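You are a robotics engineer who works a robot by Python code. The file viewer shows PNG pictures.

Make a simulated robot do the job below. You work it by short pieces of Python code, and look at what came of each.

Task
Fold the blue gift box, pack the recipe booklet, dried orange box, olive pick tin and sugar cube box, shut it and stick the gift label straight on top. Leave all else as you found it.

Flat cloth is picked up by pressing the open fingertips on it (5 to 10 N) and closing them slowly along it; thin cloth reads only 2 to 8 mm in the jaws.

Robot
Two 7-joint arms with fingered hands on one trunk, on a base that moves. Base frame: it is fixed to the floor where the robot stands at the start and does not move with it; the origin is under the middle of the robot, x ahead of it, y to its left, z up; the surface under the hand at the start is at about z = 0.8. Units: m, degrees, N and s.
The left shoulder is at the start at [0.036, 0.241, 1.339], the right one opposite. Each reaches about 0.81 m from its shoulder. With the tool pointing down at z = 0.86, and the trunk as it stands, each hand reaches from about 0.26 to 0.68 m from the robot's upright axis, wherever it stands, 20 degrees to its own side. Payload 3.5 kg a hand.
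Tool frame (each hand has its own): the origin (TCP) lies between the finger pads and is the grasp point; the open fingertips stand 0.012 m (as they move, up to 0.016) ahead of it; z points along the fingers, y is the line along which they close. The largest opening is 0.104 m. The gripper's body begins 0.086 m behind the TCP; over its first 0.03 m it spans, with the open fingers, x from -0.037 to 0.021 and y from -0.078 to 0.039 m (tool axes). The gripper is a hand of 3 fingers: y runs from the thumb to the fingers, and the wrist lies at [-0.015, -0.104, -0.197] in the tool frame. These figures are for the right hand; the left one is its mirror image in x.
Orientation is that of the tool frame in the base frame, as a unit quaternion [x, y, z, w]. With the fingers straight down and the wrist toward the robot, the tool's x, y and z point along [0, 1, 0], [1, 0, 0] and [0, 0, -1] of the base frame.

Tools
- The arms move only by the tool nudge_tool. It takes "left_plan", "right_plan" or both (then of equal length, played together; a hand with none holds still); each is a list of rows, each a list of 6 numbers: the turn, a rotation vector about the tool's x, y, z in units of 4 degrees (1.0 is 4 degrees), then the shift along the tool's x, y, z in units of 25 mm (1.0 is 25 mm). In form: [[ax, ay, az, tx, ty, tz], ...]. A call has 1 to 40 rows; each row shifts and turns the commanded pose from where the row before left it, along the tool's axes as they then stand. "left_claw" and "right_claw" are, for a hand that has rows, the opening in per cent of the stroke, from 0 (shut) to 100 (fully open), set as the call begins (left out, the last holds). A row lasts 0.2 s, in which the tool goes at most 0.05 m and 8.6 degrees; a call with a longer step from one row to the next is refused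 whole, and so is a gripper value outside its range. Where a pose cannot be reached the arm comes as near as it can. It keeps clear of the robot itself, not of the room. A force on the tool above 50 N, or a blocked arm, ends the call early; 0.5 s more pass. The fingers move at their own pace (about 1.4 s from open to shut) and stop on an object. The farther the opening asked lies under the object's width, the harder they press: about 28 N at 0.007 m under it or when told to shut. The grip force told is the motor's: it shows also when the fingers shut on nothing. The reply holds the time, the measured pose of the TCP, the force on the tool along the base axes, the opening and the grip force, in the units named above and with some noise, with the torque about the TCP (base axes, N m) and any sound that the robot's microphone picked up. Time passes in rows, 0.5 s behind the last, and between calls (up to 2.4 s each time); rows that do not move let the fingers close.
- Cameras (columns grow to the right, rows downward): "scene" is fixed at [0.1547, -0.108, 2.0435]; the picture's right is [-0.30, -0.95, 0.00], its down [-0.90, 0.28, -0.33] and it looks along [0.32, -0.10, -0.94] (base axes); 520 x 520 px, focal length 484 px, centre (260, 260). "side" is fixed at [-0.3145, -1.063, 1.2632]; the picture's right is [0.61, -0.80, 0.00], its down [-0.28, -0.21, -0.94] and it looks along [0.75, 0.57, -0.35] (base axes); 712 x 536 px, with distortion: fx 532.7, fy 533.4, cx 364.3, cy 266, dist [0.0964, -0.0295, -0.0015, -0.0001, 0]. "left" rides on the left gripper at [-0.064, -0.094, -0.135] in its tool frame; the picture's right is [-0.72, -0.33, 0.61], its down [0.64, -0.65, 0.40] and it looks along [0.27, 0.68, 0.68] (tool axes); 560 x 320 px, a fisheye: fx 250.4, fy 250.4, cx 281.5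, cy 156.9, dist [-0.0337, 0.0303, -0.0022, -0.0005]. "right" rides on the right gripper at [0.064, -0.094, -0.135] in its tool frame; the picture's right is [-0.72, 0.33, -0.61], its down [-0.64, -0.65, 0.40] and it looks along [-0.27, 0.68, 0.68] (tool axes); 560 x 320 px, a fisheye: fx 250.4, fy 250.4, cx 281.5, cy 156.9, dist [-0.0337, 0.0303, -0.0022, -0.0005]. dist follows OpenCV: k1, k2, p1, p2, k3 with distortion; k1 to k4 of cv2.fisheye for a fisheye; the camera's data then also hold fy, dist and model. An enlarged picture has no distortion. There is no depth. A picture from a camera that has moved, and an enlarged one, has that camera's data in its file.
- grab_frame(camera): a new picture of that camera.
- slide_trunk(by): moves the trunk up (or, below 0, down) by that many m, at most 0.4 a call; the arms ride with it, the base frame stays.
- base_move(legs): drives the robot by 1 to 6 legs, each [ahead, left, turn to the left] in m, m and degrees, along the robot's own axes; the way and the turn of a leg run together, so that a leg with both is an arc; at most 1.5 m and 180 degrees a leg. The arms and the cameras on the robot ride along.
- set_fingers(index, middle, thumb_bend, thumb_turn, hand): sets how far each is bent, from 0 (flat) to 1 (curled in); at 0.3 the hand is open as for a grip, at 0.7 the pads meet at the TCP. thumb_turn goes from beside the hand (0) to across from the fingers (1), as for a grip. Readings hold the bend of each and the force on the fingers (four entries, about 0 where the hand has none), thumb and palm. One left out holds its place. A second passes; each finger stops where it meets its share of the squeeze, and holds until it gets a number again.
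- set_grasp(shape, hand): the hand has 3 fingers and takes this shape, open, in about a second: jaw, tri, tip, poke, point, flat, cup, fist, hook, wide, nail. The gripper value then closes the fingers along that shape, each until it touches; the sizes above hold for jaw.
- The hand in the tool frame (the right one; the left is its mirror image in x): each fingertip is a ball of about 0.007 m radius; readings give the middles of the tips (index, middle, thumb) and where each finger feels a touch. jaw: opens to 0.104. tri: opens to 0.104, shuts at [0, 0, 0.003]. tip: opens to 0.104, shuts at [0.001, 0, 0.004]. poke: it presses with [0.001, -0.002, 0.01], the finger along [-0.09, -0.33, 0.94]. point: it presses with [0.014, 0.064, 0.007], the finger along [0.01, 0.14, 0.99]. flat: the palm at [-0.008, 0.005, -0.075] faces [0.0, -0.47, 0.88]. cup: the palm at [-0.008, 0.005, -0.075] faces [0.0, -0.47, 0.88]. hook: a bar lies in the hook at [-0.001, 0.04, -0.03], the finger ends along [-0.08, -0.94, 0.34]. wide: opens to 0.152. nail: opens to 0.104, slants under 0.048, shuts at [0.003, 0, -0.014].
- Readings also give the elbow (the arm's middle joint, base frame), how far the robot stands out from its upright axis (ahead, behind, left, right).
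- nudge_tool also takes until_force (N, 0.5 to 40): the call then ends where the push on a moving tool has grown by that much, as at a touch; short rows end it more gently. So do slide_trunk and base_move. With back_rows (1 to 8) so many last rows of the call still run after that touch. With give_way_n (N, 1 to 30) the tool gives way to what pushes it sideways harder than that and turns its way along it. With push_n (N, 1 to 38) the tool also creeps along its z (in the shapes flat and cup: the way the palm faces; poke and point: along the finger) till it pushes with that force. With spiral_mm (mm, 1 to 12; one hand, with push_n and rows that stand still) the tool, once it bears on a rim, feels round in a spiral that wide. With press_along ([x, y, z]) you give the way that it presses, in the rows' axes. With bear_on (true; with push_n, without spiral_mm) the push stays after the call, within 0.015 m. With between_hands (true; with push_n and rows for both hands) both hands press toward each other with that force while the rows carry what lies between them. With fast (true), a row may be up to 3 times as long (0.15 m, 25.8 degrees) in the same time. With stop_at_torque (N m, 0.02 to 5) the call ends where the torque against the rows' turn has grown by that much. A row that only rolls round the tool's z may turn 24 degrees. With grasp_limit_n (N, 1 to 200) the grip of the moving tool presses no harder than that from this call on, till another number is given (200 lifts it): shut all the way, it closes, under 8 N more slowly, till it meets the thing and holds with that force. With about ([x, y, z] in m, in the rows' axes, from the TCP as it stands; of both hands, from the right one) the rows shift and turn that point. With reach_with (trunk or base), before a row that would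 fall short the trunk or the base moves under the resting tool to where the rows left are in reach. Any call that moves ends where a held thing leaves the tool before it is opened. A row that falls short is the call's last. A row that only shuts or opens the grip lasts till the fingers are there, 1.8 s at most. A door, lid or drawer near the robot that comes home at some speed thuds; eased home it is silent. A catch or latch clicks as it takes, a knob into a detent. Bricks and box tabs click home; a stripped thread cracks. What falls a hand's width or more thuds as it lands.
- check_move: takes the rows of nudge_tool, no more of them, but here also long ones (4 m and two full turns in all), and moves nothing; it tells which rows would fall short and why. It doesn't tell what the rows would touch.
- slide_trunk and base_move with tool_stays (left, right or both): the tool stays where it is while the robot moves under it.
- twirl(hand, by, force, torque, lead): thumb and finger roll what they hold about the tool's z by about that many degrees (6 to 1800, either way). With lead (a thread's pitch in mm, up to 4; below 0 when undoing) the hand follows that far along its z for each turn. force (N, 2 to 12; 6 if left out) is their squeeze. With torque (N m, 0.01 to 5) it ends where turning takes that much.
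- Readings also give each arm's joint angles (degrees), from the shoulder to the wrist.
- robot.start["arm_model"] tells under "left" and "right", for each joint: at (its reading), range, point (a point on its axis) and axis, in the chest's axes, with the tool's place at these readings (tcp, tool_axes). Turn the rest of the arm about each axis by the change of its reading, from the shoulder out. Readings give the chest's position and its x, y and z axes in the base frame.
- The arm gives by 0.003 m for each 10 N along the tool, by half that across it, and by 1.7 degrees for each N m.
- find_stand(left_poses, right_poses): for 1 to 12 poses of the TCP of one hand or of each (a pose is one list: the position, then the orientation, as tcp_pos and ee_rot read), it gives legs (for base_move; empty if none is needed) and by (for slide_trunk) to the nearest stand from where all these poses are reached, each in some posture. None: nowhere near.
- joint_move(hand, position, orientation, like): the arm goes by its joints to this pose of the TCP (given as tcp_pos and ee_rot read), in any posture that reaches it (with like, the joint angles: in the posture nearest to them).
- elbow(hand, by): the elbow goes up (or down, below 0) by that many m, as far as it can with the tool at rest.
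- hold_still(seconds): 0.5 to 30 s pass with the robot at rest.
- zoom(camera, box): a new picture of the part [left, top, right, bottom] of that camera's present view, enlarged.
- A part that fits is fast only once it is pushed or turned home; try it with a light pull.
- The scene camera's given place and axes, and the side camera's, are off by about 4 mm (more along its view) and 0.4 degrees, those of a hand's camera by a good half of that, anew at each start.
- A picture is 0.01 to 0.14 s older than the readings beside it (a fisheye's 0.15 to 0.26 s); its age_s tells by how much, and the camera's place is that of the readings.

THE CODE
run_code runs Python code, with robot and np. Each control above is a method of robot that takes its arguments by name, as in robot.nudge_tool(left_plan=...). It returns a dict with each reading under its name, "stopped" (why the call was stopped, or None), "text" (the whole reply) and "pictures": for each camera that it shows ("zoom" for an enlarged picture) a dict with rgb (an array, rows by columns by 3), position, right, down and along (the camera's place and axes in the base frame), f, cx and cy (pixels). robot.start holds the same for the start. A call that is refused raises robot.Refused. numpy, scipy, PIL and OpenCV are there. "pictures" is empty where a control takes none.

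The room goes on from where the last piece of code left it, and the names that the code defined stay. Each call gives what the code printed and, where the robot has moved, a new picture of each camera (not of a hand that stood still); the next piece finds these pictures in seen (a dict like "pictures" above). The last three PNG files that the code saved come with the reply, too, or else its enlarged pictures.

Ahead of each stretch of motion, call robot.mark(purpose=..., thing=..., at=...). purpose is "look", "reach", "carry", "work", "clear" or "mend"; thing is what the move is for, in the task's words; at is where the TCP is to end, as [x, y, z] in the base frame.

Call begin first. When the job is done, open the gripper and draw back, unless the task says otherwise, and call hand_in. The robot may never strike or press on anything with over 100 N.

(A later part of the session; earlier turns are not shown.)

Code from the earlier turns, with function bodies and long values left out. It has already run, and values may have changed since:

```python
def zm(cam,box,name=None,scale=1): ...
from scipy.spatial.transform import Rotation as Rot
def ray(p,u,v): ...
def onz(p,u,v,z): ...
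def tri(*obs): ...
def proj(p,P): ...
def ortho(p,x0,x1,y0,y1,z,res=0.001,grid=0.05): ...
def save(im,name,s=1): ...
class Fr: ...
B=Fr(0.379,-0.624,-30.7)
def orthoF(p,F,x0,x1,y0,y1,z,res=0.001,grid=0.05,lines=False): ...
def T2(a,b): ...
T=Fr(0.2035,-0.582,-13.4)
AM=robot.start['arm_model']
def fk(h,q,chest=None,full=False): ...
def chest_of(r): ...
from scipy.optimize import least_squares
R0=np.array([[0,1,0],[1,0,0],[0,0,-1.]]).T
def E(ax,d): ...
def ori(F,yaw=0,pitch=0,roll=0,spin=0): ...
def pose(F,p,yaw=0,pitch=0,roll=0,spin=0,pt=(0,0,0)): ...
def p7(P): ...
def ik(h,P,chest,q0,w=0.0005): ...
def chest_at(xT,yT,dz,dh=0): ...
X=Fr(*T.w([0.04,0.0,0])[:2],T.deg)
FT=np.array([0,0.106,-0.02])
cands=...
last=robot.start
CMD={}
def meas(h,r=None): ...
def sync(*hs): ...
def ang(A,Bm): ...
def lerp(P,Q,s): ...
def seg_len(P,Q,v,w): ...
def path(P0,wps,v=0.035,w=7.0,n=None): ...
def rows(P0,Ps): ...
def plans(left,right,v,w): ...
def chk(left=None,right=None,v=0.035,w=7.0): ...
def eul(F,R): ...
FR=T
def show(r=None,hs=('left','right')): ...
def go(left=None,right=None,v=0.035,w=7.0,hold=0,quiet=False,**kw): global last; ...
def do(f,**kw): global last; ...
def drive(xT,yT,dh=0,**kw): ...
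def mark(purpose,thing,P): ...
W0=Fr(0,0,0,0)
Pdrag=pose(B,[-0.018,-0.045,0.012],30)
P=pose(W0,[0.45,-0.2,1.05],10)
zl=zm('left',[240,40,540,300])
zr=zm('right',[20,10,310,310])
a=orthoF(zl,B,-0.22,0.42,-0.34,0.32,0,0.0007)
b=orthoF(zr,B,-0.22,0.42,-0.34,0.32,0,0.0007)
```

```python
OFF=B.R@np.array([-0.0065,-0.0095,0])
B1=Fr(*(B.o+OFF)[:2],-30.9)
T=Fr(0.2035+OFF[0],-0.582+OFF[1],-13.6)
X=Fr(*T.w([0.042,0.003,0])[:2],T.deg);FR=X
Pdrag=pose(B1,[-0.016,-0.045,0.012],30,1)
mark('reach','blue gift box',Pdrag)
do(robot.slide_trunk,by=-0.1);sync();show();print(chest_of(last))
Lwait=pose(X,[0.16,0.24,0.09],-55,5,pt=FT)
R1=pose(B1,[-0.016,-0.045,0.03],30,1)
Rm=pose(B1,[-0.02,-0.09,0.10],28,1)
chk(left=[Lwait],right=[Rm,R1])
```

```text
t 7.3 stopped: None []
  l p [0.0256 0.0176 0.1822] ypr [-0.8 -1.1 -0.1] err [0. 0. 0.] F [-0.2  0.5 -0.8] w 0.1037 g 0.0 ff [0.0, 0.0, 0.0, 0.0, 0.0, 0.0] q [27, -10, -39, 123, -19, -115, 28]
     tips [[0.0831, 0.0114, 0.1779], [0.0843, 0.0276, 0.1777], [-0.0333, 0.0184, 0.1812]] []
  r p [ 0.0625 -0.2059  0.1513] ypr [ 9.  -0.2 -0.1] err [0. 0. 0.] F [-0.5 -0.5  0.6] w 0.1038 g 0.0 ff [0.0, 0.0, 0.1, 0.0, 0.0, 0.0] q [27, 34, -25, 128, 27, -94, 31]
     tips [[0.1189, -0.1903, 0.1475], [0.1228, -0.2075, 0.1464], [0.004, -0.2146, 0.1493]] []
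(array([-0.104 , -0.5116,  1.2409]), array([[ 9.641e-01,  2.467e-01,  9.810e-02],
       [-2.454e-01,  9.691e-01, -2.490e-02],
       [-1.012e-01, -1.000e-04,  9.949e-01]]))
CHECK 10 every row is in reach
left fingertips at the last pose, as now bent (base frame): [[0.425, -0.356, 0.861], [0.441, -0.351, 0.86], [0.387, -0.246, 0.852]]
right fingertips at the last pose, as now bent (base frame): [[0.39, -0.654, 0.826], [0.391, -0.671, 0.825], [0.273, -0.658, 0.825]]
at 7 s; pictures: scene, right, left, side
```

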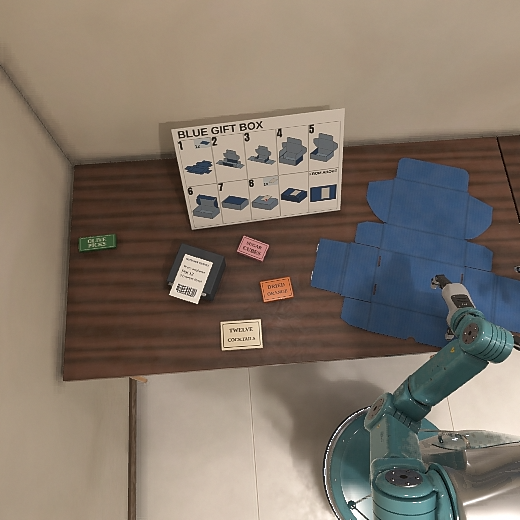

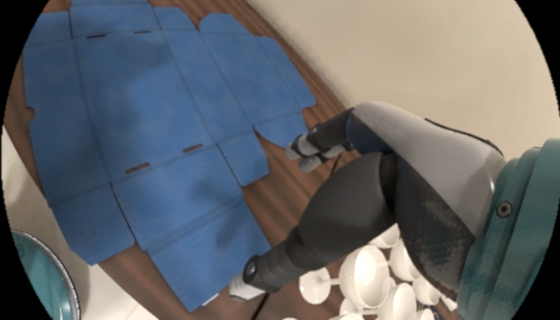

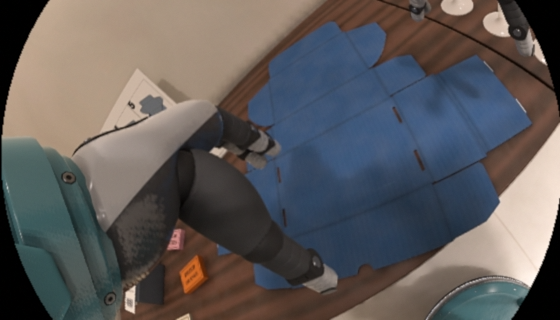

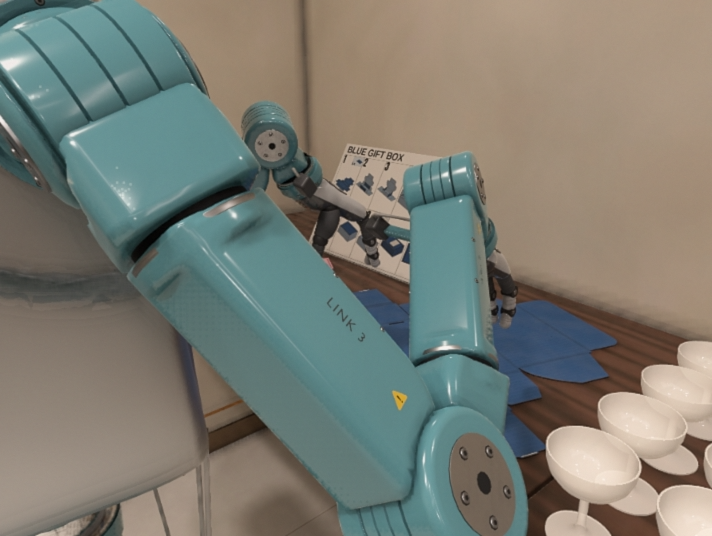

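```python
Lwait=pose(X,[0.17,0.24,0.11],-55,5,pt=FT)
go(left=[Lwait],right=[Rm,R1])
go(right=[pose(B1,[-0.016,-0.045,0.004],30,1)],v=0.004,until_force=4)
print(last['text'])
```

```text
t 10.0 stopped: None []
  l p [0.1111 0.3254 0.08  ] ypr [-55.2   5.1  -0. ] err [ 0.7  0.3 -0.8] F [0.  1.2 0.2] w 0.1037 g 0.2 ff [0.1, 0.0, 0.1, 0.1, 0.0, 0.0] q [25, 44, -11, 87, 78, -72, -51]
     tips [[0.1397, 0.2749, 0.082], [0.1535, 0.2834, 0.0818], [0.0777, 0.3734, 0.0726]] []
  r p [ 0.109  -0.0404  0.0273] ypr [12.8  0.9 -0.2] err [-0.8  0.4 -2.7] F [-1.7  0.1  0. ] w 0.1038 g 0.2 ff [0.1, 0.1, 0.0, 0.0, 0.0, 0.1] q [31, 10, -46, 95, 4, -74, 35]
     tips [[0.1643, -0.0211, 0.0247], [0.1694, -0.038, 0.0236], [0.0513, -0.053, 0.0242]] []
t 11.8 stopped: stopped in row 6 (right hand): the force on the tool changed by as much as was asked; the commanded pose now lies on the row's line, as far along as the tool got []
  r p [ 0.1087 -0.0393  0.0127] ypr [12.8  1.1 -0.2] err [0. 0. 0.] F [-0.2  0.1  0.5] w 0.1041 g 0.1 ff [0.0, 1.0, 0.0, 0.0, 0.1, 0.1] q [30, 10, -46, 93, 3, -71, 35]
     tips [[0.1641, -0.02, 0.0102], [0.1691, -0.0369, 0.0091], [0.0508, -0.0529, 0.0095]] [('right_touch', [None, [-0.0079, 0.0617, 0.0123], None])]
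time_s: 11.8
left_tcp_pos: [0.4189, -0.304, 0.8802]
left_ee_rot: [0.982, 0.184, 0.009, 0.043]
left_ft_force: [-0.1, -0.8, -0.3]
left_torque: [-0.01, -0.02, -0.01]
left_gripper_width: 0.1037
left_gripper_force: 0.1
left_shape: jaw
left_bend: [0.3, 0.3, 0.3, 0.97]
left_finger forces: [0.0, 0.0, 0.0, 0.1, 0.1, 0.0]
left_fingertips: [[-0.0054, 0.0577, 0.0032], [0.0108, 0.0586, 0.0034], [0.0, -0.0589, 0.0021]]
left_joint angles: [25.0, 44.2, -10.7, 87.5, 77.7, -71.8, -50.9]
left_elbow: [0.1204, -0.1074, 1.0399]
right_tcp_pos: [0.331, -0.6576, 0.8127]
right_ee_rot: [0.712, 0.702, 0.005, 0.008]
right_ft_force: [-0.2, 0.1, 0.5]
right_torque: [-0.02, -0.05, -0.01]
right_gripper_width: 0.1041
right_gripper_force: 0.1
right_shape: jaw
right_bend: [0.3, 0.3, 0.3, 0.97]
right_finger forces: [0.0, 1.0, 0.0, 0.0, 0.1, 0.1]
right_fingertips: [[0.0066, 0.0582, 0.0035], [-0.011, 0.0594, 0.0047], [-0.0004, -0.0595, 0.0021]]
right_touch: [-, [-0.0079, 0.0617, 0.0123], -]
right_joint angles: [30.1, 9.7, -46.3, 93.3, 2.9, -71.4, 35.2]
right_elbow: [-0.0115, -0.8136, 0.9735]
right joints allow a turn about the tool's z of: [50.0, -120.0]
trunk travel left (down, up): [-0.334, 0.42]
robot x, y, heading: [-0.1348, -0.4977, -14.4]
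stands out: [0.573, 0.24, 0.516, 0.339]
chest position: [-0.1042, -0.5113, 1.2397]
chest axes: [[0.9641, -0.2454, -0.1016], [0.2467, 0.9691, 0.0], [0.0984, -0.0251, 0.9948]]
stopped in row 6 (right hand): the force on the tool changed by as much as was asked; the commanded pose now lies on the row's line, as far along as the tool got
at 12 s; pictures: scene, right, left, side
```

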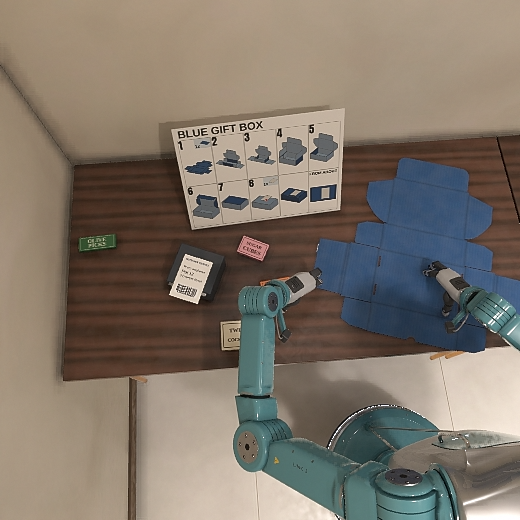

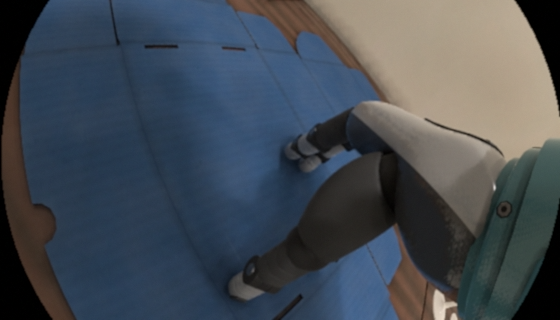

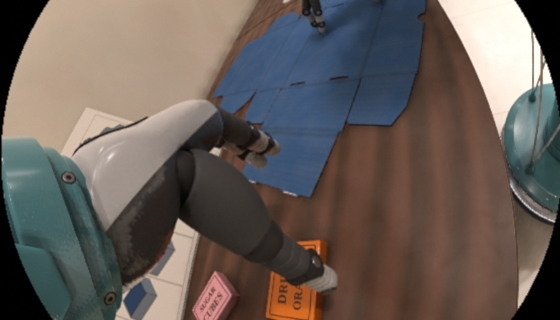

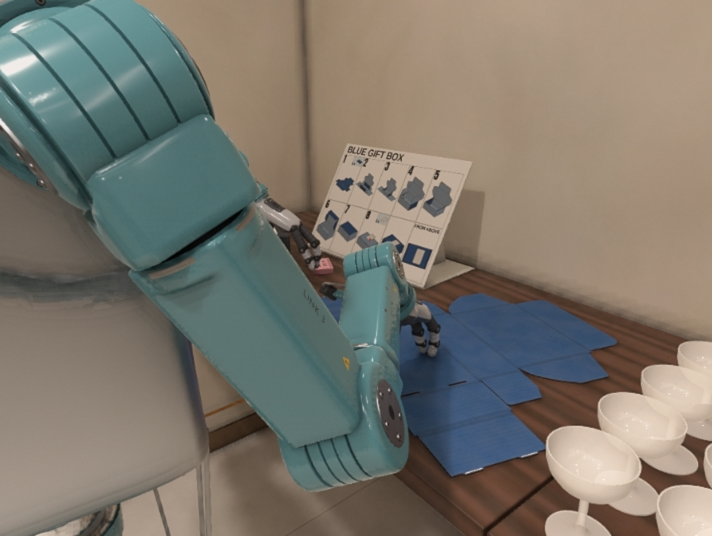

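```python
def rel(F,P): return F.l(P[0]),F.R.T@P[1]
def absP(F,P): return F.w(P[0]),F.R@P[1]
def gorows(left=None,right=None,quiet=False,**kw):
    global last
    d={h:x for h,x in(('left',left),('right',right)) if x is not None}
    last=robot.nudge_tool(**{h+'_plan':rows(CMD[h],x) for h,x in d.items()},**kw)
    for h,x in d.items():
        CMD[h]=x[-1]
        if last['stopped'] or 'push_n' in kw or 'give_way_n' in kw: sync(h)
    if not quiet: show(hs=tuple(d))
    return last
P0=CMD['right'];Pr=rel(B1,P0)
Ps=[P0]*4
for s in np.linspace(0,1,17)[1:]:
    s=s*s*(3-2*s)
    F=Fr(*(B1.o+(X.o-B1.o)*s)[:2],B1.deg+(X.deg-B1.deg)*s);Ps.append(absP(F,Pr))
mark('work','blue gift box',Ps[-1])
gorows(right=Ps,push_n=6)
zb=zm('scene',[300,165,520,385])
save(orthoF(zb,X,-0.22,0.42,-0.34,0.32,0,0.0007),'o1.png')
```

```text
t 16.3 stopped: None []
  r p [-0.0137 -0.0449  0.0123] ypr [29.7  2.2 -0.2] err [0. 0. 0.] F [ 2.6 -0.9  7.3] w 0.0967 g 0.1 ff [0.0, 6.9, 0.0, 0.1, 0.0, 0.0] q [17, 23, -52, 118, 5, -70, 28]
     tips [[0.0336, -0.0103, 0.011], [0.043, -0.0248, 0.0106], [-0.0644, -0.075, 0.0093]] [('right_touch', [None, [-0.0098, 0.0632, 0.0098], None])]
at 16 s; pictures: scene, right, side, o1.png
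```

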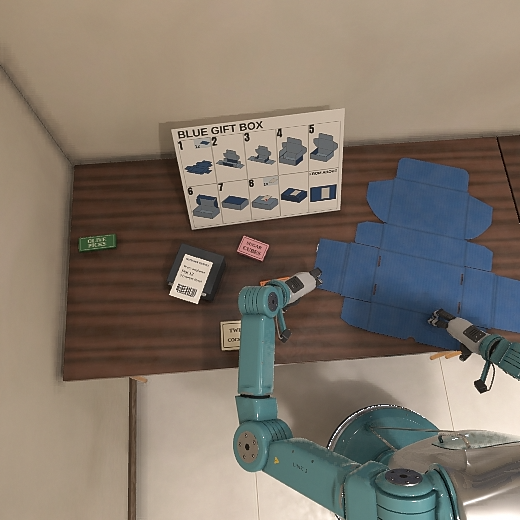

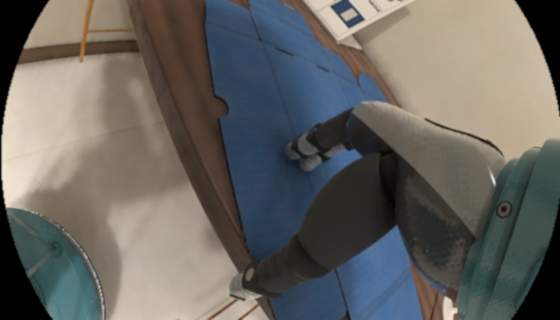

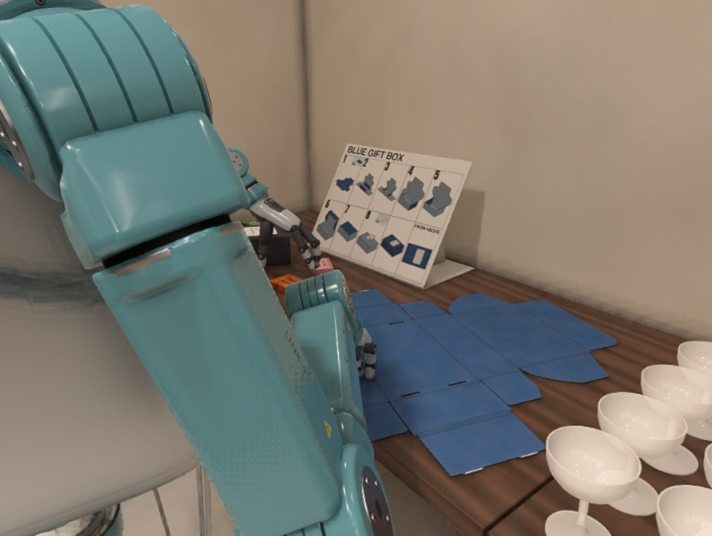

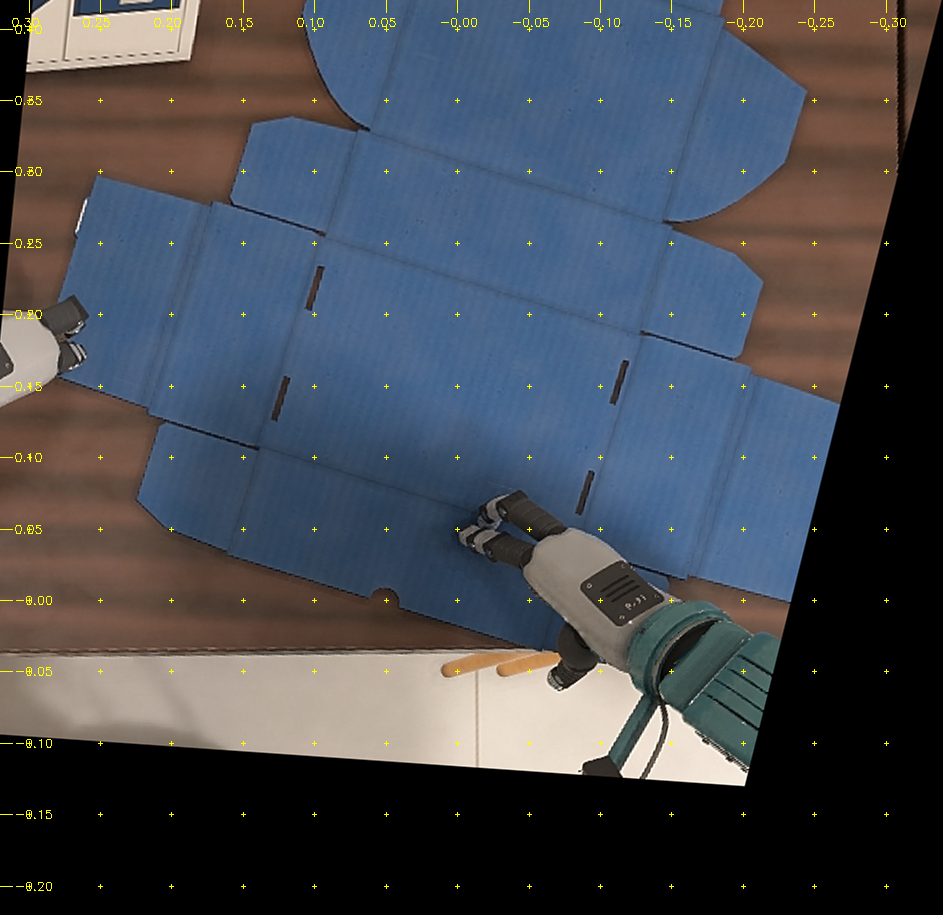

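```python
print(last['right_fingertips'],last['right_bend'],last['right_touch'],last['right_torque'])
zm('side',[330,310,420,400],'o1.png',1.3)
zm('right',[260,110,350,190],'o2.png',1.3)
zm('left',[270,0,430,130],'o3.png',1.5)
```

```text
[[0.0066, 0.0582, 0.0035], [-0.0106, 0.0591, 0.004], [-0.0011, -0.059, 0.0008]] [0.3, 0.29, 0.36, 0.97] [None, [-0.0098, 0.0632, 0.0098], None] [0.05, -0.46, -0.09]
at 19 s; pictures: o1.png, o2.png, o3.png
```

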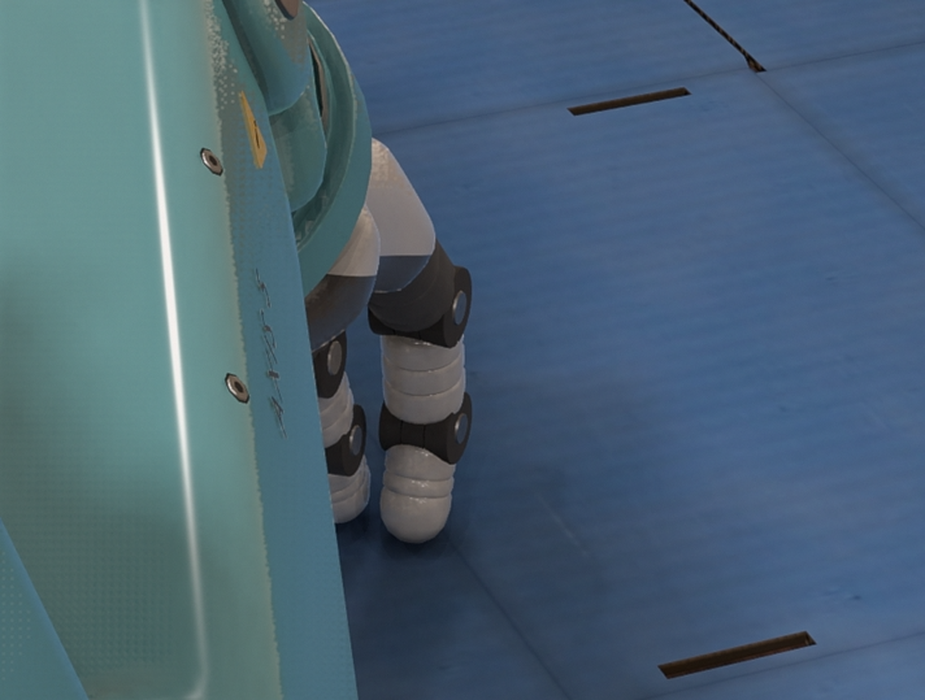

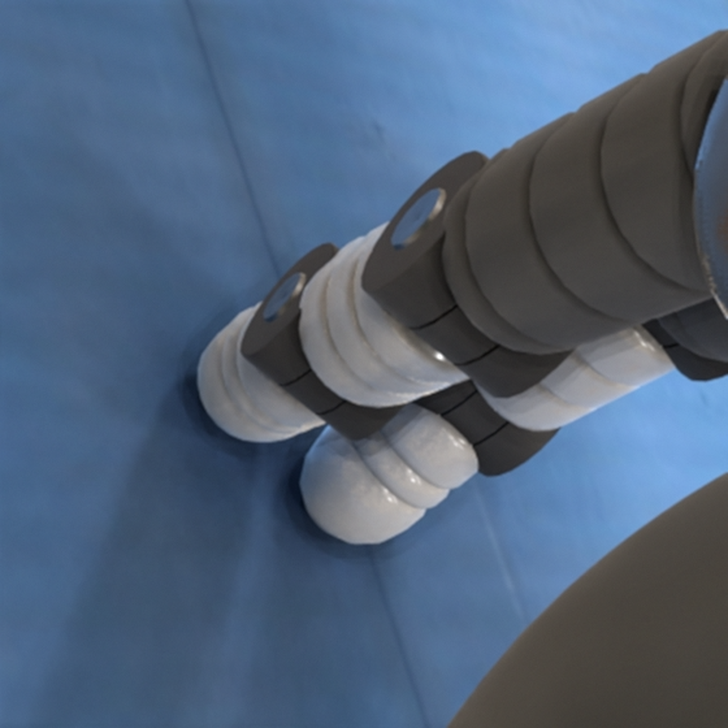

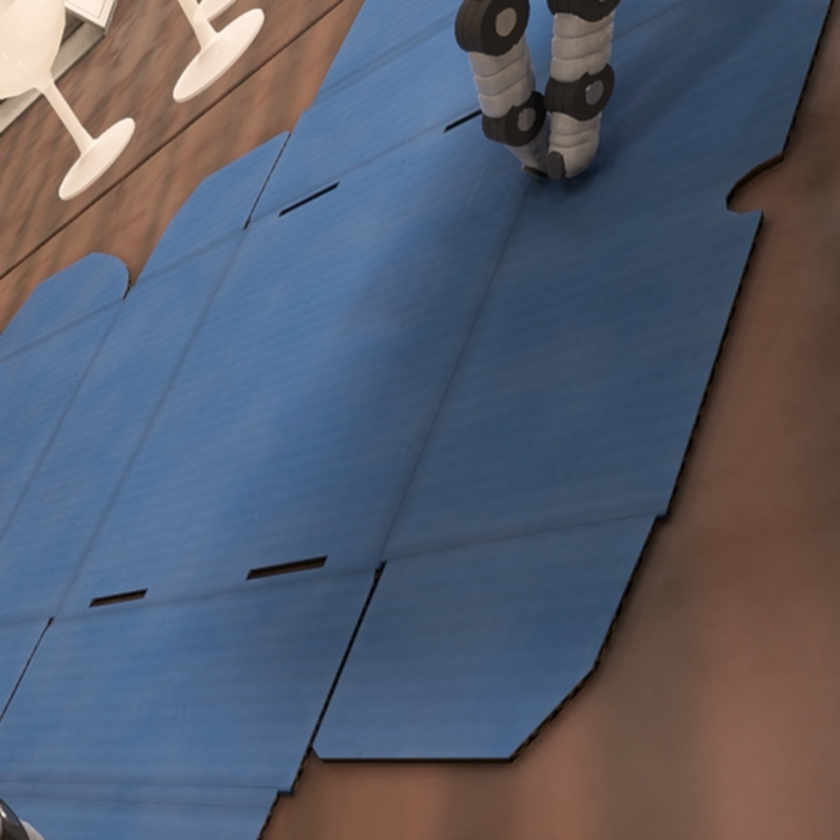

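```python
Pw=pose(B1,[-0.018,-0.036,0.0],53,0)
mark('mend','blue gift box',Pw)
P0=CMD['right']
go(right=[(P0[0]+[0,0,0.02],P0[1]),pose(B1,[-0.018,-0.036,0.025],53,0)])
do(robot.set_grasp,shape='wide',hand='right');show(hs=('right',));print(last['right_fingertips'],last['right_bend'])
zm('left',[250,0,430,130],'o3.png',1.5)
zm('side',[330,270,470,400],'o1.png',1.3)
```

```text
t 20.7 stopped: None []
  r p [ 0.1075 -0.0306  0.0193] ypr [36.  -1.   0.4] err [-3.1  1.  -5.7] F [ 0.2  0.9 -0.3] w 0.0967 g 0.1 ff [0.0, 0.1, 0.0, 0.0, 0.0, 0.0] q [36, 14, -49, 91, 25, -65, 12]
     tips [[0.1506, 0.009, 0.0149], [0.1615, -0.0046, 0.0149], [0.0604, -0.0662, 0.0195]] []
t 21.6 stopped: None []
  r p [ 0.1071 -0.0306  0.0194] ypr [36.  -1.1  0.4] err [-3.5  1.  -5.6] F [ 0.5 -0.6  0. ] w 0.1469 g 0.1 ff [0.1, 0.0, 0.0, 0.1, 0.0, 0.1] q [36, 14, -49, 91, 25, -65, 12]
     tips [[0.1701, 0.0226, 0.0298], [0.1805, 0.0088, 0.0299], [0.0404, -0.0793, 0.0348]] []
[[0.006, 0.082, -0.0119], [-0.0113, 0.0823, -0.0121], [-0.0001, -0.0829, -0.0138]] [0.15, 0.17, 0.0, 1.0]
at 22 s; pictures: scene, right, side, o3.png, o1.png
```

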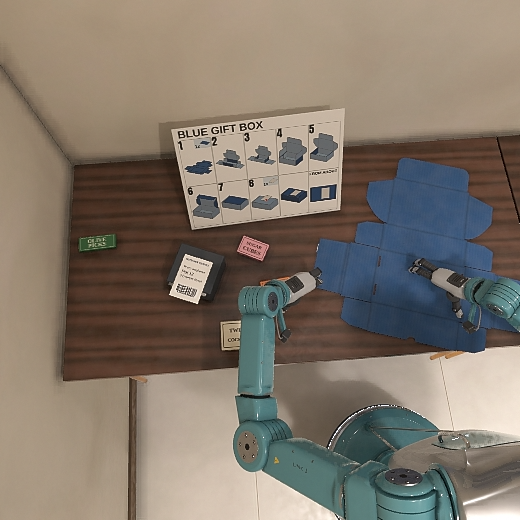

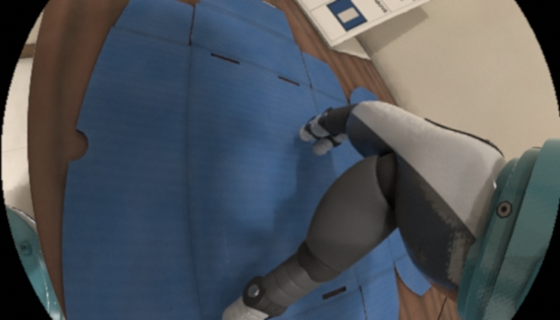

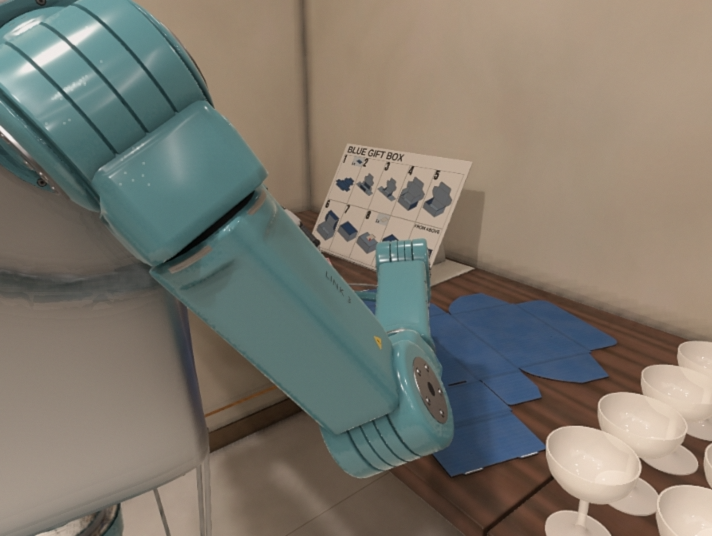

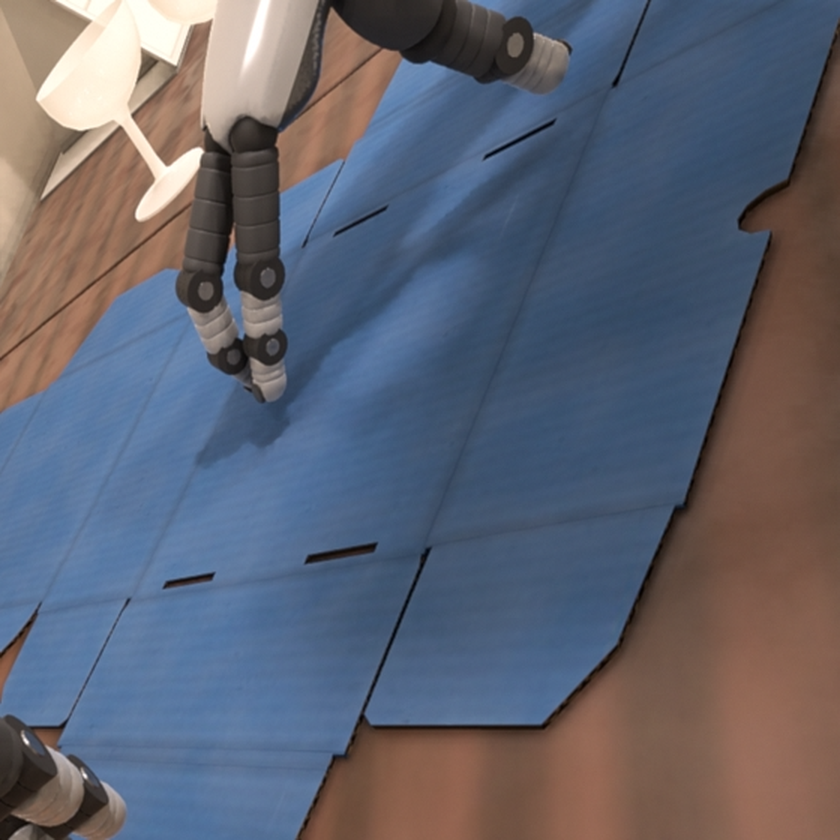

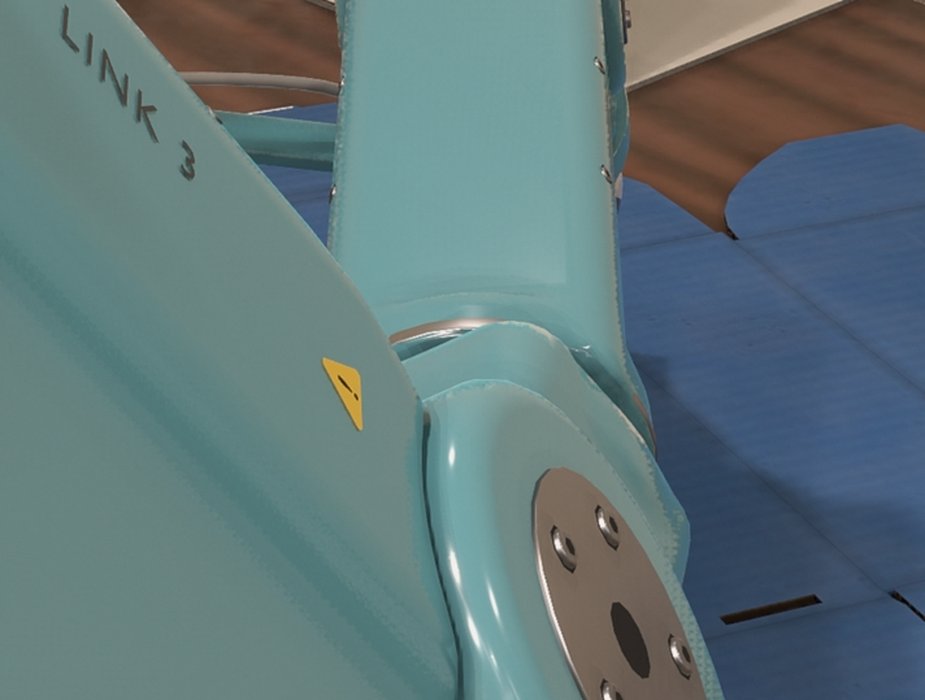

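```python
sync('right')
zL=zm('left',[270,0,390,90],'o1.png',1.3)
zR=zm('right',[280,85,400,175],'o2.png',1.3)
zLL=zm('left',[170,85,310,185],'o3.png',1.3)
print(zL['rgb'].shape,zR['rgb'].shape,zLL['rgb'].shape)
```

```text
(560, 560, 3) (560, 560, 3) (560, 560, 3)
at 22 s; pictures: o1.png, o2.png, o3.png
```

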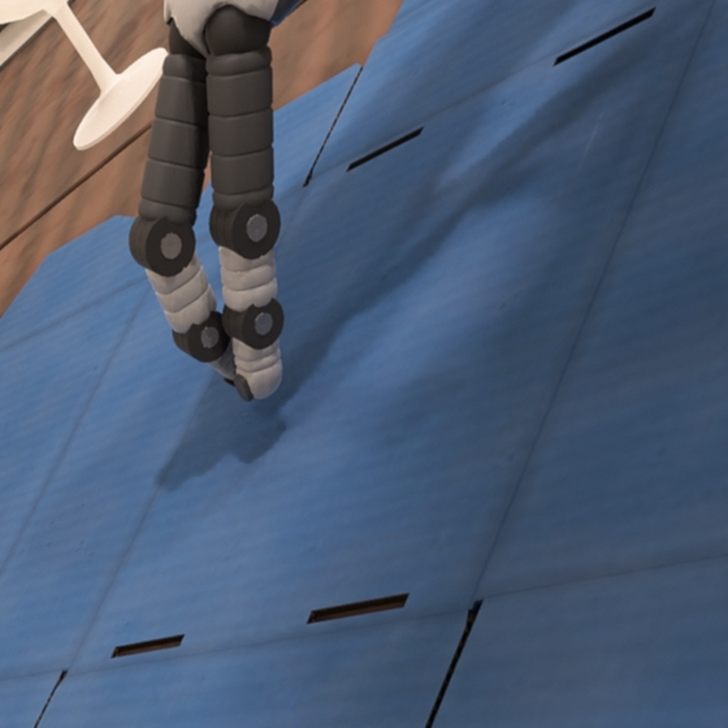

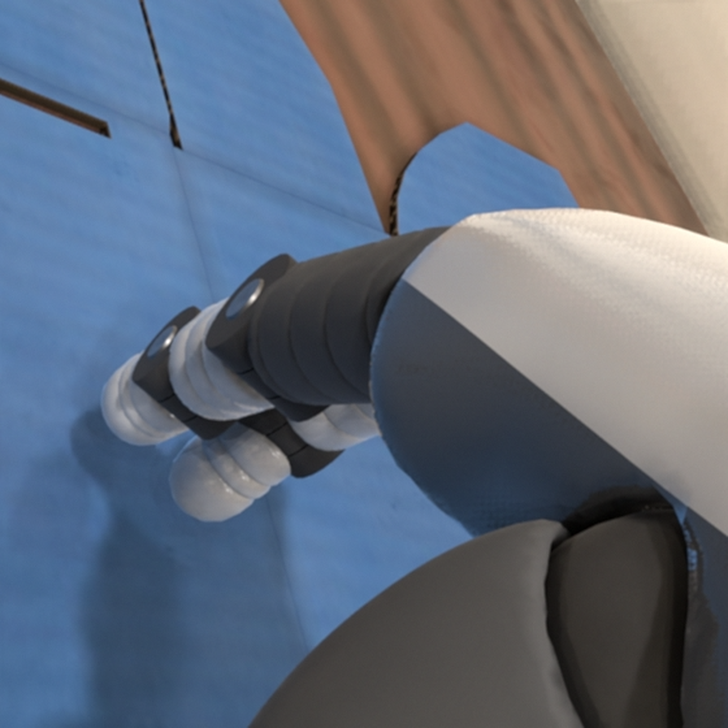

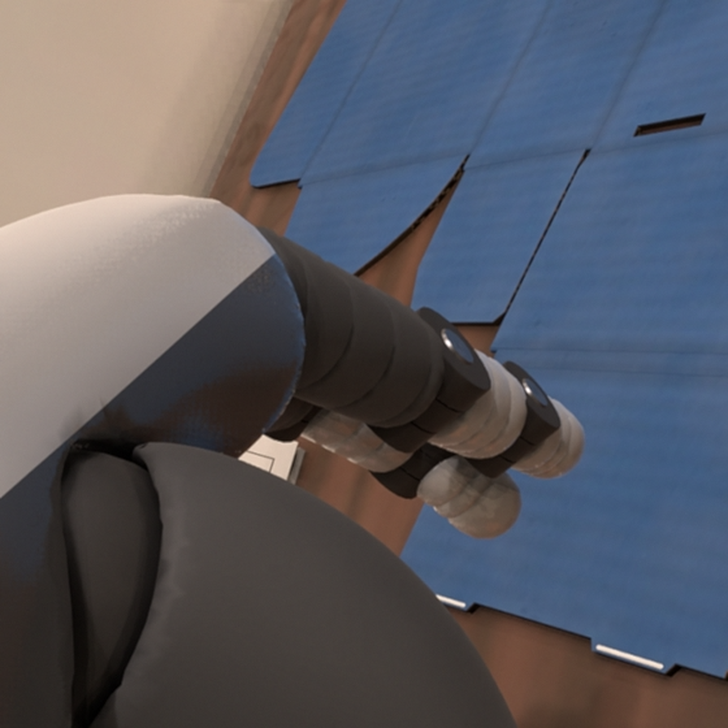

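```python
p,R=meas('right');k=1.3
for nm,a,b in[('PIP',(257,228),(245,297)),('DIP',(263,323),(161,341)),('tip',(260,378),(138,405))]:
    x,e=tri((zL,a[0]/k,a[1]/k),(zR,b[0]/k,b[1]/k));print(nm,((x-p)@R).round(4),e)
def onplane(pic,u,v,P,n):
    o,d=ray(pic,u,v);return o+d*((P-o)@n)/(d@n)
for nm,a,xx in[('MCP',(238,28),0.012),('PIPm',(171,246),-0.006),('DIPm',(209,338),-0.004)]:
    print(nm,((onplane(zL,a[0]/k,a[1]/k,p+R@[xx,0,0],R[:,0])-p)@R).round(4))
p,R=meas('left')
for nm,a,xx in[('PIP',(457,345),-0.0165),('DIP',(534,391),-0.0145)]:
    print(nm,((onplane(zLL,a[0]/k,a[1]/k,p+R@[xx,0,0],R[:,0])-p)@R).round(4))
```

```text
PIP [ 0.0166  0.0523 -0.0435] [0.0031, 0.0031]
DIP [ 0.0143  0.0649 -0.0214] [0.0027, 0.0027]
tip [ 0.0051  0.0726 -0.005 ] [0.0021, 0.0021]
MCP [ 0.012   0.0265 -0.0787]
PIPm [-0.006   0.0679 -0.0479]
DIPm [-0.004   0.0751 -0.0205]
PIP [-0.0165  0.0445 -0.0339]
DIP [-0.0145  0.0537 -0.0096]
at 22 s; pictures: none, as the robot has not moved
```

```python
Pw=pose(B1,[-0.018,-0.036,-0.010],53,0.9,-6)
mark('reach','blue gift box',Pw)
go(right=[(pose(B1,[-0.018,-0.036,0.006],53,0.9,-6),0.01),(Pw,0.004)],until_force=3)
zc=CMD['right'][0][2]-0.8
P0=pose(B1,[-0.018,-0.036,zc],53,0.9,-6);CMD['right']=P0
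Pr=rel(B1,pose(B1,[-0.018,-0.036,zc-0.002],53,0.9,-6))
def Fs(s): return Fr(*(B1.o+(X.o-B1.o)*s)[:2],B1.deg+(X.deg-B1.deg)*s)
Ps=[absP(B1,Pr)]*2+[absP(Fs(s),Pr) for s in (0.02,0.06,0.12,0.2)]
mark('work','blue gift box',absP(X,Pr))
gorows(right=Ps)
zb=zm('scene',[300,165,520,385])
save(orthoF(zb,B,-0.22,0.42,-0.34,0.32,0,0.001),'o1.png')
```

```text
t 23.6 stopped: stopped in row 6 (right hand): the force on the tool changed by as much as was asked; the commanded pose now lies on the row's line, as far along as the tool got []
  r p [ 0.1107 -0.0326 -0.0049] ypr [35.9  0.6 -6.1] err [0. 0. 0.] F [-0.5  0.1  2.2] w 0.1515 g 0.1 ff [0.1, 0.1, 0.1, 0.0, 2.1, 0.0] q [34, 13, -51, 88, 16, -61, 14]
     tips [[0.1726, 0.0225, 0.0098], [0.1836, 0.0079, 0.011], [0.0416, -0.0808, 0.0088]] [('right_touch', [None, None, [0.0007, -0.0836, -0.0089]])]
t 25.3 stopped: None []
  r p [ 0.0869 -0.0316 -0.0052] ypr [39.1  0.8 -6.3] err [2.2 1.  1.7] F [ 1.8 -0.2  7.1] w 0.1515 g 0.0 ff [0.4, 1.5, 0.0, 0.0, 5.0, 0.0] q [32, 16, -52, 94, 16, -62, 13]
     tips [[0.1456, 0.0267, 0.0098], [0.1592, 0.0131, 0.0106], [0.0216, -0.0839, 0.0091]] [('right_touch', [[0.0064, 0.0834, -0.0078], [-0.007, 0.0886, -0.0066], [-0.0011, -0.0838, -0.0106]])]
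at 25 s; pictures: scene, right, side, o1.png
```

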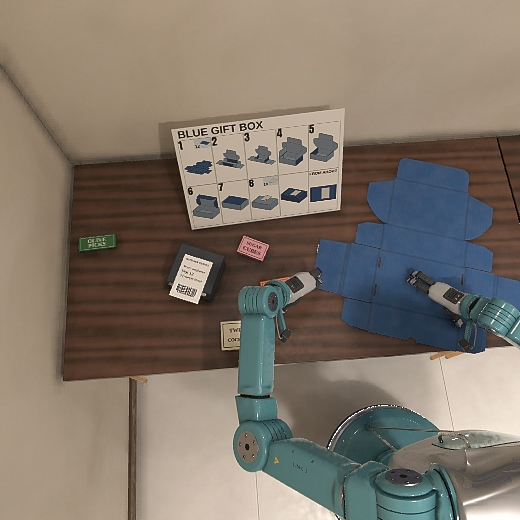

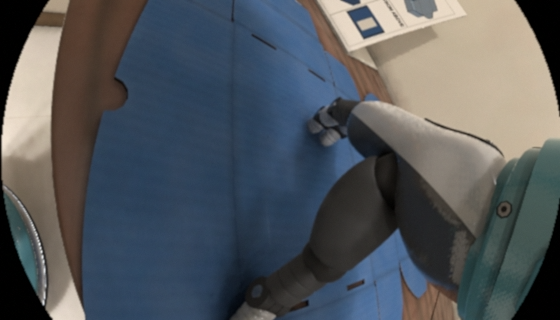

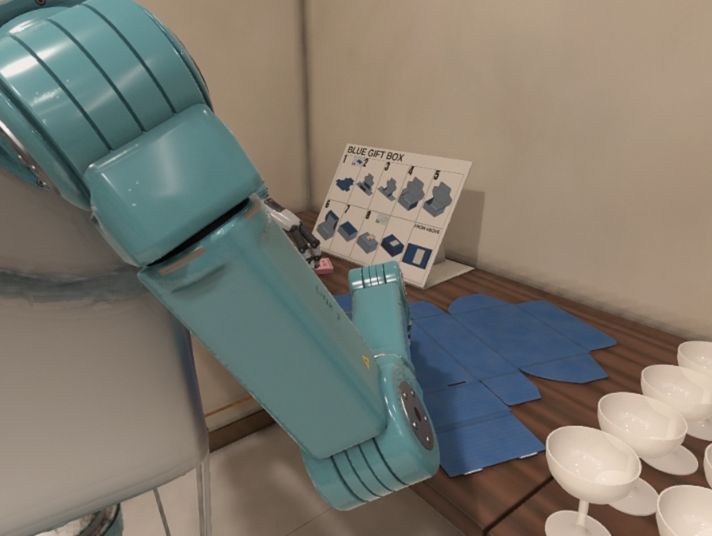

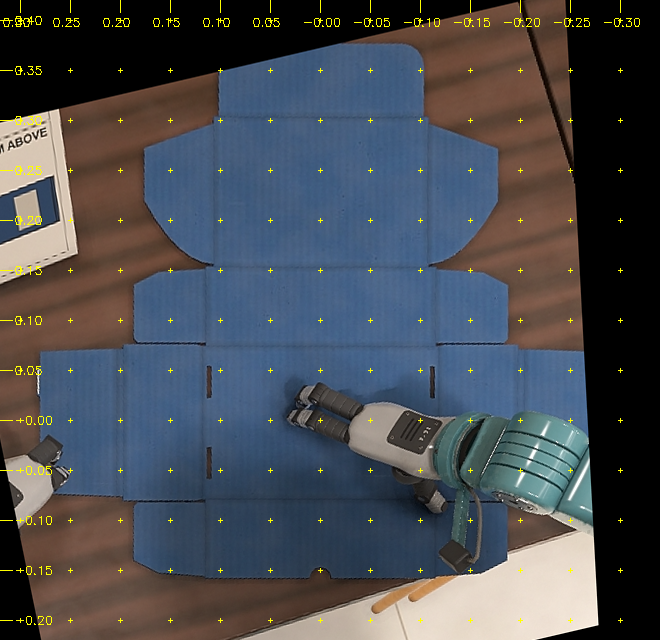

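```python
B2=Fr(*B1.w([-0.002,0,0])[:2],B1.deg);FR=B2
TH={'left':np.array([0,-0.059,0.0021]),'right':np.array([0,-0.0591,0.0022])}
Rh=lambda z:pose(B2,[0.018,-0.025,z],70,0.9,-3)
P0=CMD['right']
Lpre=pose(B2,[-0.178,0.075,0.025],-8,55,pt=TH['left'])
Lmid=pose(B2,[-0.13,0.19,0.08],-25,30,pt=TH['left'])
sync('left')
mark('reach','blue gift box: front wall',Lpre)
chk(left=[Lmid,Lpre],right=[(P0[0]+[0,0,0.008],P0[1]),Rh(0.002),(Rh(-0.0068),0.005)])
go(left=[Lmid,Lpre],right=[((P0[0]+[0,0,0.008],P0[1]),0.008),Rh(0.002),(Rh(-0.0068),0.004)])
zL=zm('left',[230,170,430,320],'o2.png',1.3)
save(orthoF(zL,B2,-0.22,-0.05,-0.05,0.15,0.002,0.0003,0.02),'o1.png')
```

```text
CHECK 9 every row is in reach
left fingertips at the last pose, as now bent (base frame): [[0.302, -0.519, 0.92], [0.314, -0.506, 0.92], [0.253, -0.472, 0.825]]
right fingertips at the last pose, as now bent (base frame): [[0.43, -0.602, 0.807], [0.442, -0.615, 0.807], [0.305, -0.713, 0.806]]
t 27.7 stopped: None []
  l p [-0.1474  0.0701  0.0741] ypr [-7.8 55.   0.1] err [-1.2 -0.4 -0.4] F [-0.4 -0.5  0.7] w 0.1037 g 0.0 ff [0.1, 0.0, 0.0, 0.0, 0.0, 0.1] q [-14, 31, -32, 113, 64, 19, -50]
     tips [[-0.1127, 0.0599, 0.1195], [-0.1098, 0.0758, 0.1201], [-0.1792, 0.0745, 0.0247]] []
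  r p [ 0.0199 -0.0246 -0.0066] ypr [70.1  0.8 -3.2] err [1.9 0.4 0.2] F [-0.1 -0.6  4.2] w 0.1515 g 0.0 ff [0.0, 0.9, 0.0, 0.0, 2.7, 0.1] q [44, 14, -53, 74, 43, -52, -14]
     tips [[0.0409, 0.0554, 0.0087], [0.0579, 0.0502, 0.0086], [-0.0091, -0.1036, 0.0081]] [('right_touch', [None, [-0.006, 0.0868, -0.0071], [-0.0007, -0.0841, -0.0093]])]
at 28 s; pictures: scene, right, left, side, o2.png, o1.png
```

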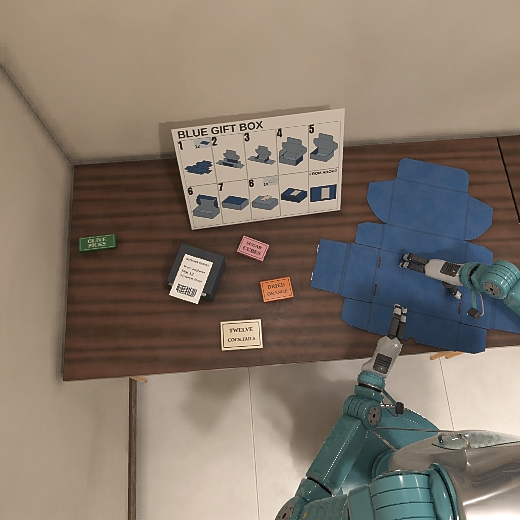

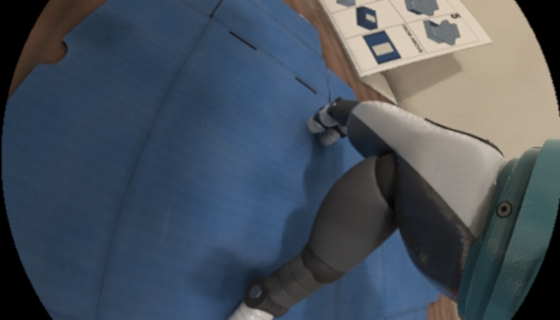

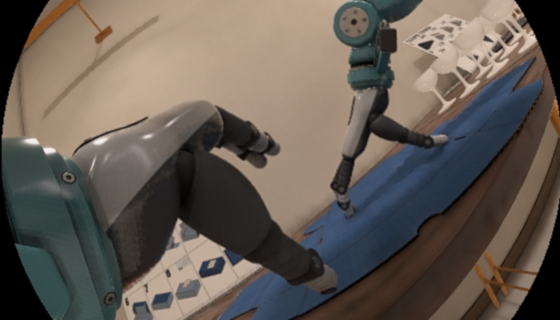

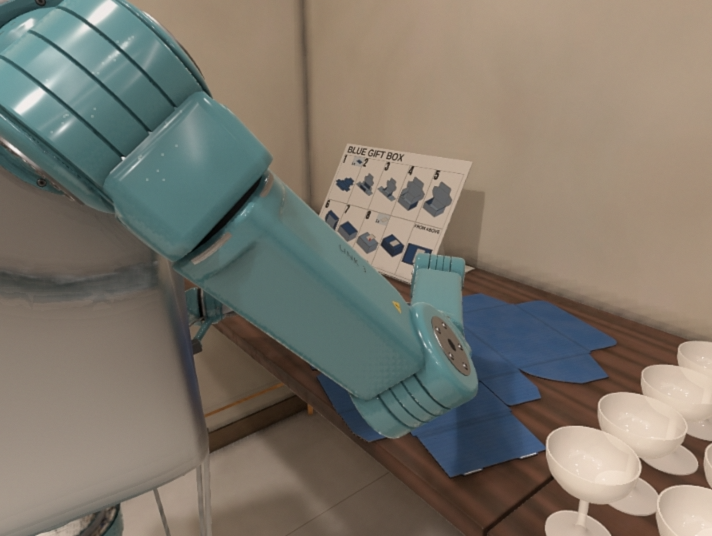

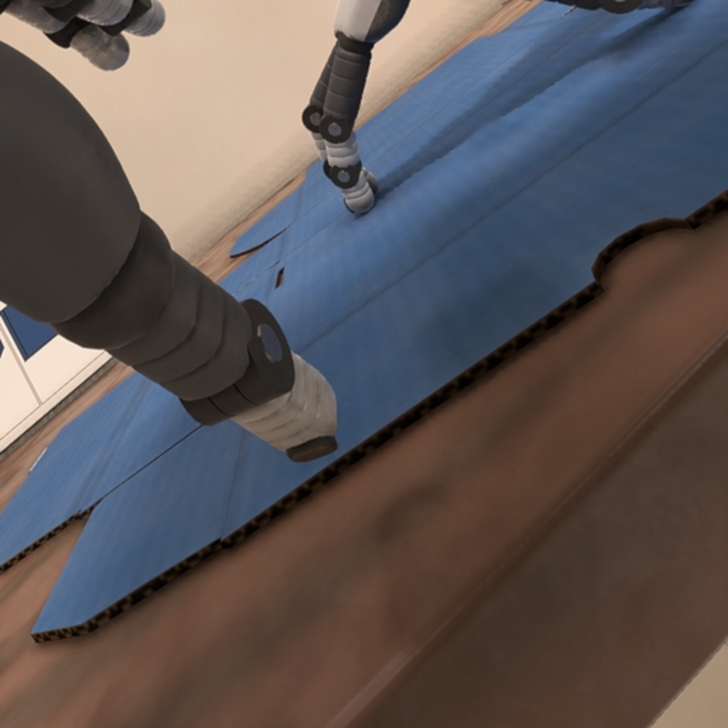

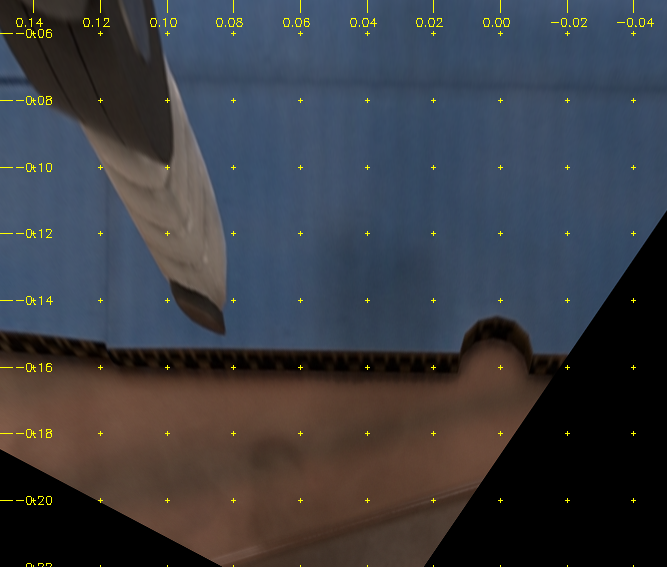

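```python
Lt=lambda x,z,y=0.075,pitch=55,yaw=-8:pose(B2,[x,y,z],yaw,pitch,pt=TH['left'])
go(left=[Lt(-0.171,0.014),Lt(-0.171,0.001)],v=0.003,until_force=2)
zt=B2.l(CMD['left'][0]+CMD['left'][1]@TH['left'])[2];print(zt)
CMD['left']=Lt(-0.171,zt)
mark('work','blue gift box: front wall',Lt(-0.15,zt))
go(left=[Lt(-0.170,zt-0.001),Lt(-0.150,zt-0.001)],right=[(Rh(-0.0083),0.001),(Rh(-0.0083001),0.00000001)],v=0.0025)
zL=zm('left',[250,190,410,320],'o2.png',1.3)
```

```text
t 29.8 stopped: stopped in row 8 (left hand): the force on the tool changed by as much as was asked; the commanded pose now lies on the row's line, as far along as the tool got []
  l p [-0.14    0.0722  0.0594] ypr [-7.8 54.9 -0.1] err [0. 0. 0.] F [-0.3 -0.1  0. ] w 0.1033 g 0.1 ff [0.0, 0.0, 0.0, 0.1, 0.5, 0.0] q [-10, 31, -35, 109, 62, 21, -46]
     tips [[-0.1053, 0.062, 0.1048], [-0.1024, 0.078, 0.1054], [-0.1718, 0.0765, 0.01]] [('left_touch', [None, None, [-0.003, -0.0668, 0.0068]])]
0.009911026354021968
t 32.7 stopped: None []
  l p [-0.1198  0.0718  0.058 ] ypr [-8.1 54.4  0.3] err [-1.6  1.3 -0.4] F [-2.   0.4 -0.5] w 0.0942 g 0.0 ff [0.0, 0.0, 0.1, 0.0, 2.0, 0.0] q [-8, 29, -34, 107, 63, 18, -47]
     tips [[-0.0847, 0.0613, 0.103], [-0.0818, 0.0773, 0.1037], [-0.1516, 0.0774, 0.0113]] [('left_touch', [None, None, [0.0059, -0.0623, 0.0083]])]
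  r p [ 0.019  -0.0238 -0.0049] ypr [70.1  0.5 -3.2] err [1.  1.2 3.4] F [ 1.3 -0.2  3.6] w 0.1514 g 0.0 ff [0.0, 0.5, 0.0, 0.0, 2.8, 0.0] q [44, 14, -53, 73, 43, -52, -14]
     tips [[0.04, 0.0563, 0.01], [0.0569, 0.0506, 0.0096], [-0.0087, -0.1031, 0.0089]] [('right_touch', [None, [-0.0069, 0.088, -0.0062], [0.0004, -0.0832, -0.0093]])]
at 33 s; pictures: scene, left, side, o2.png
```

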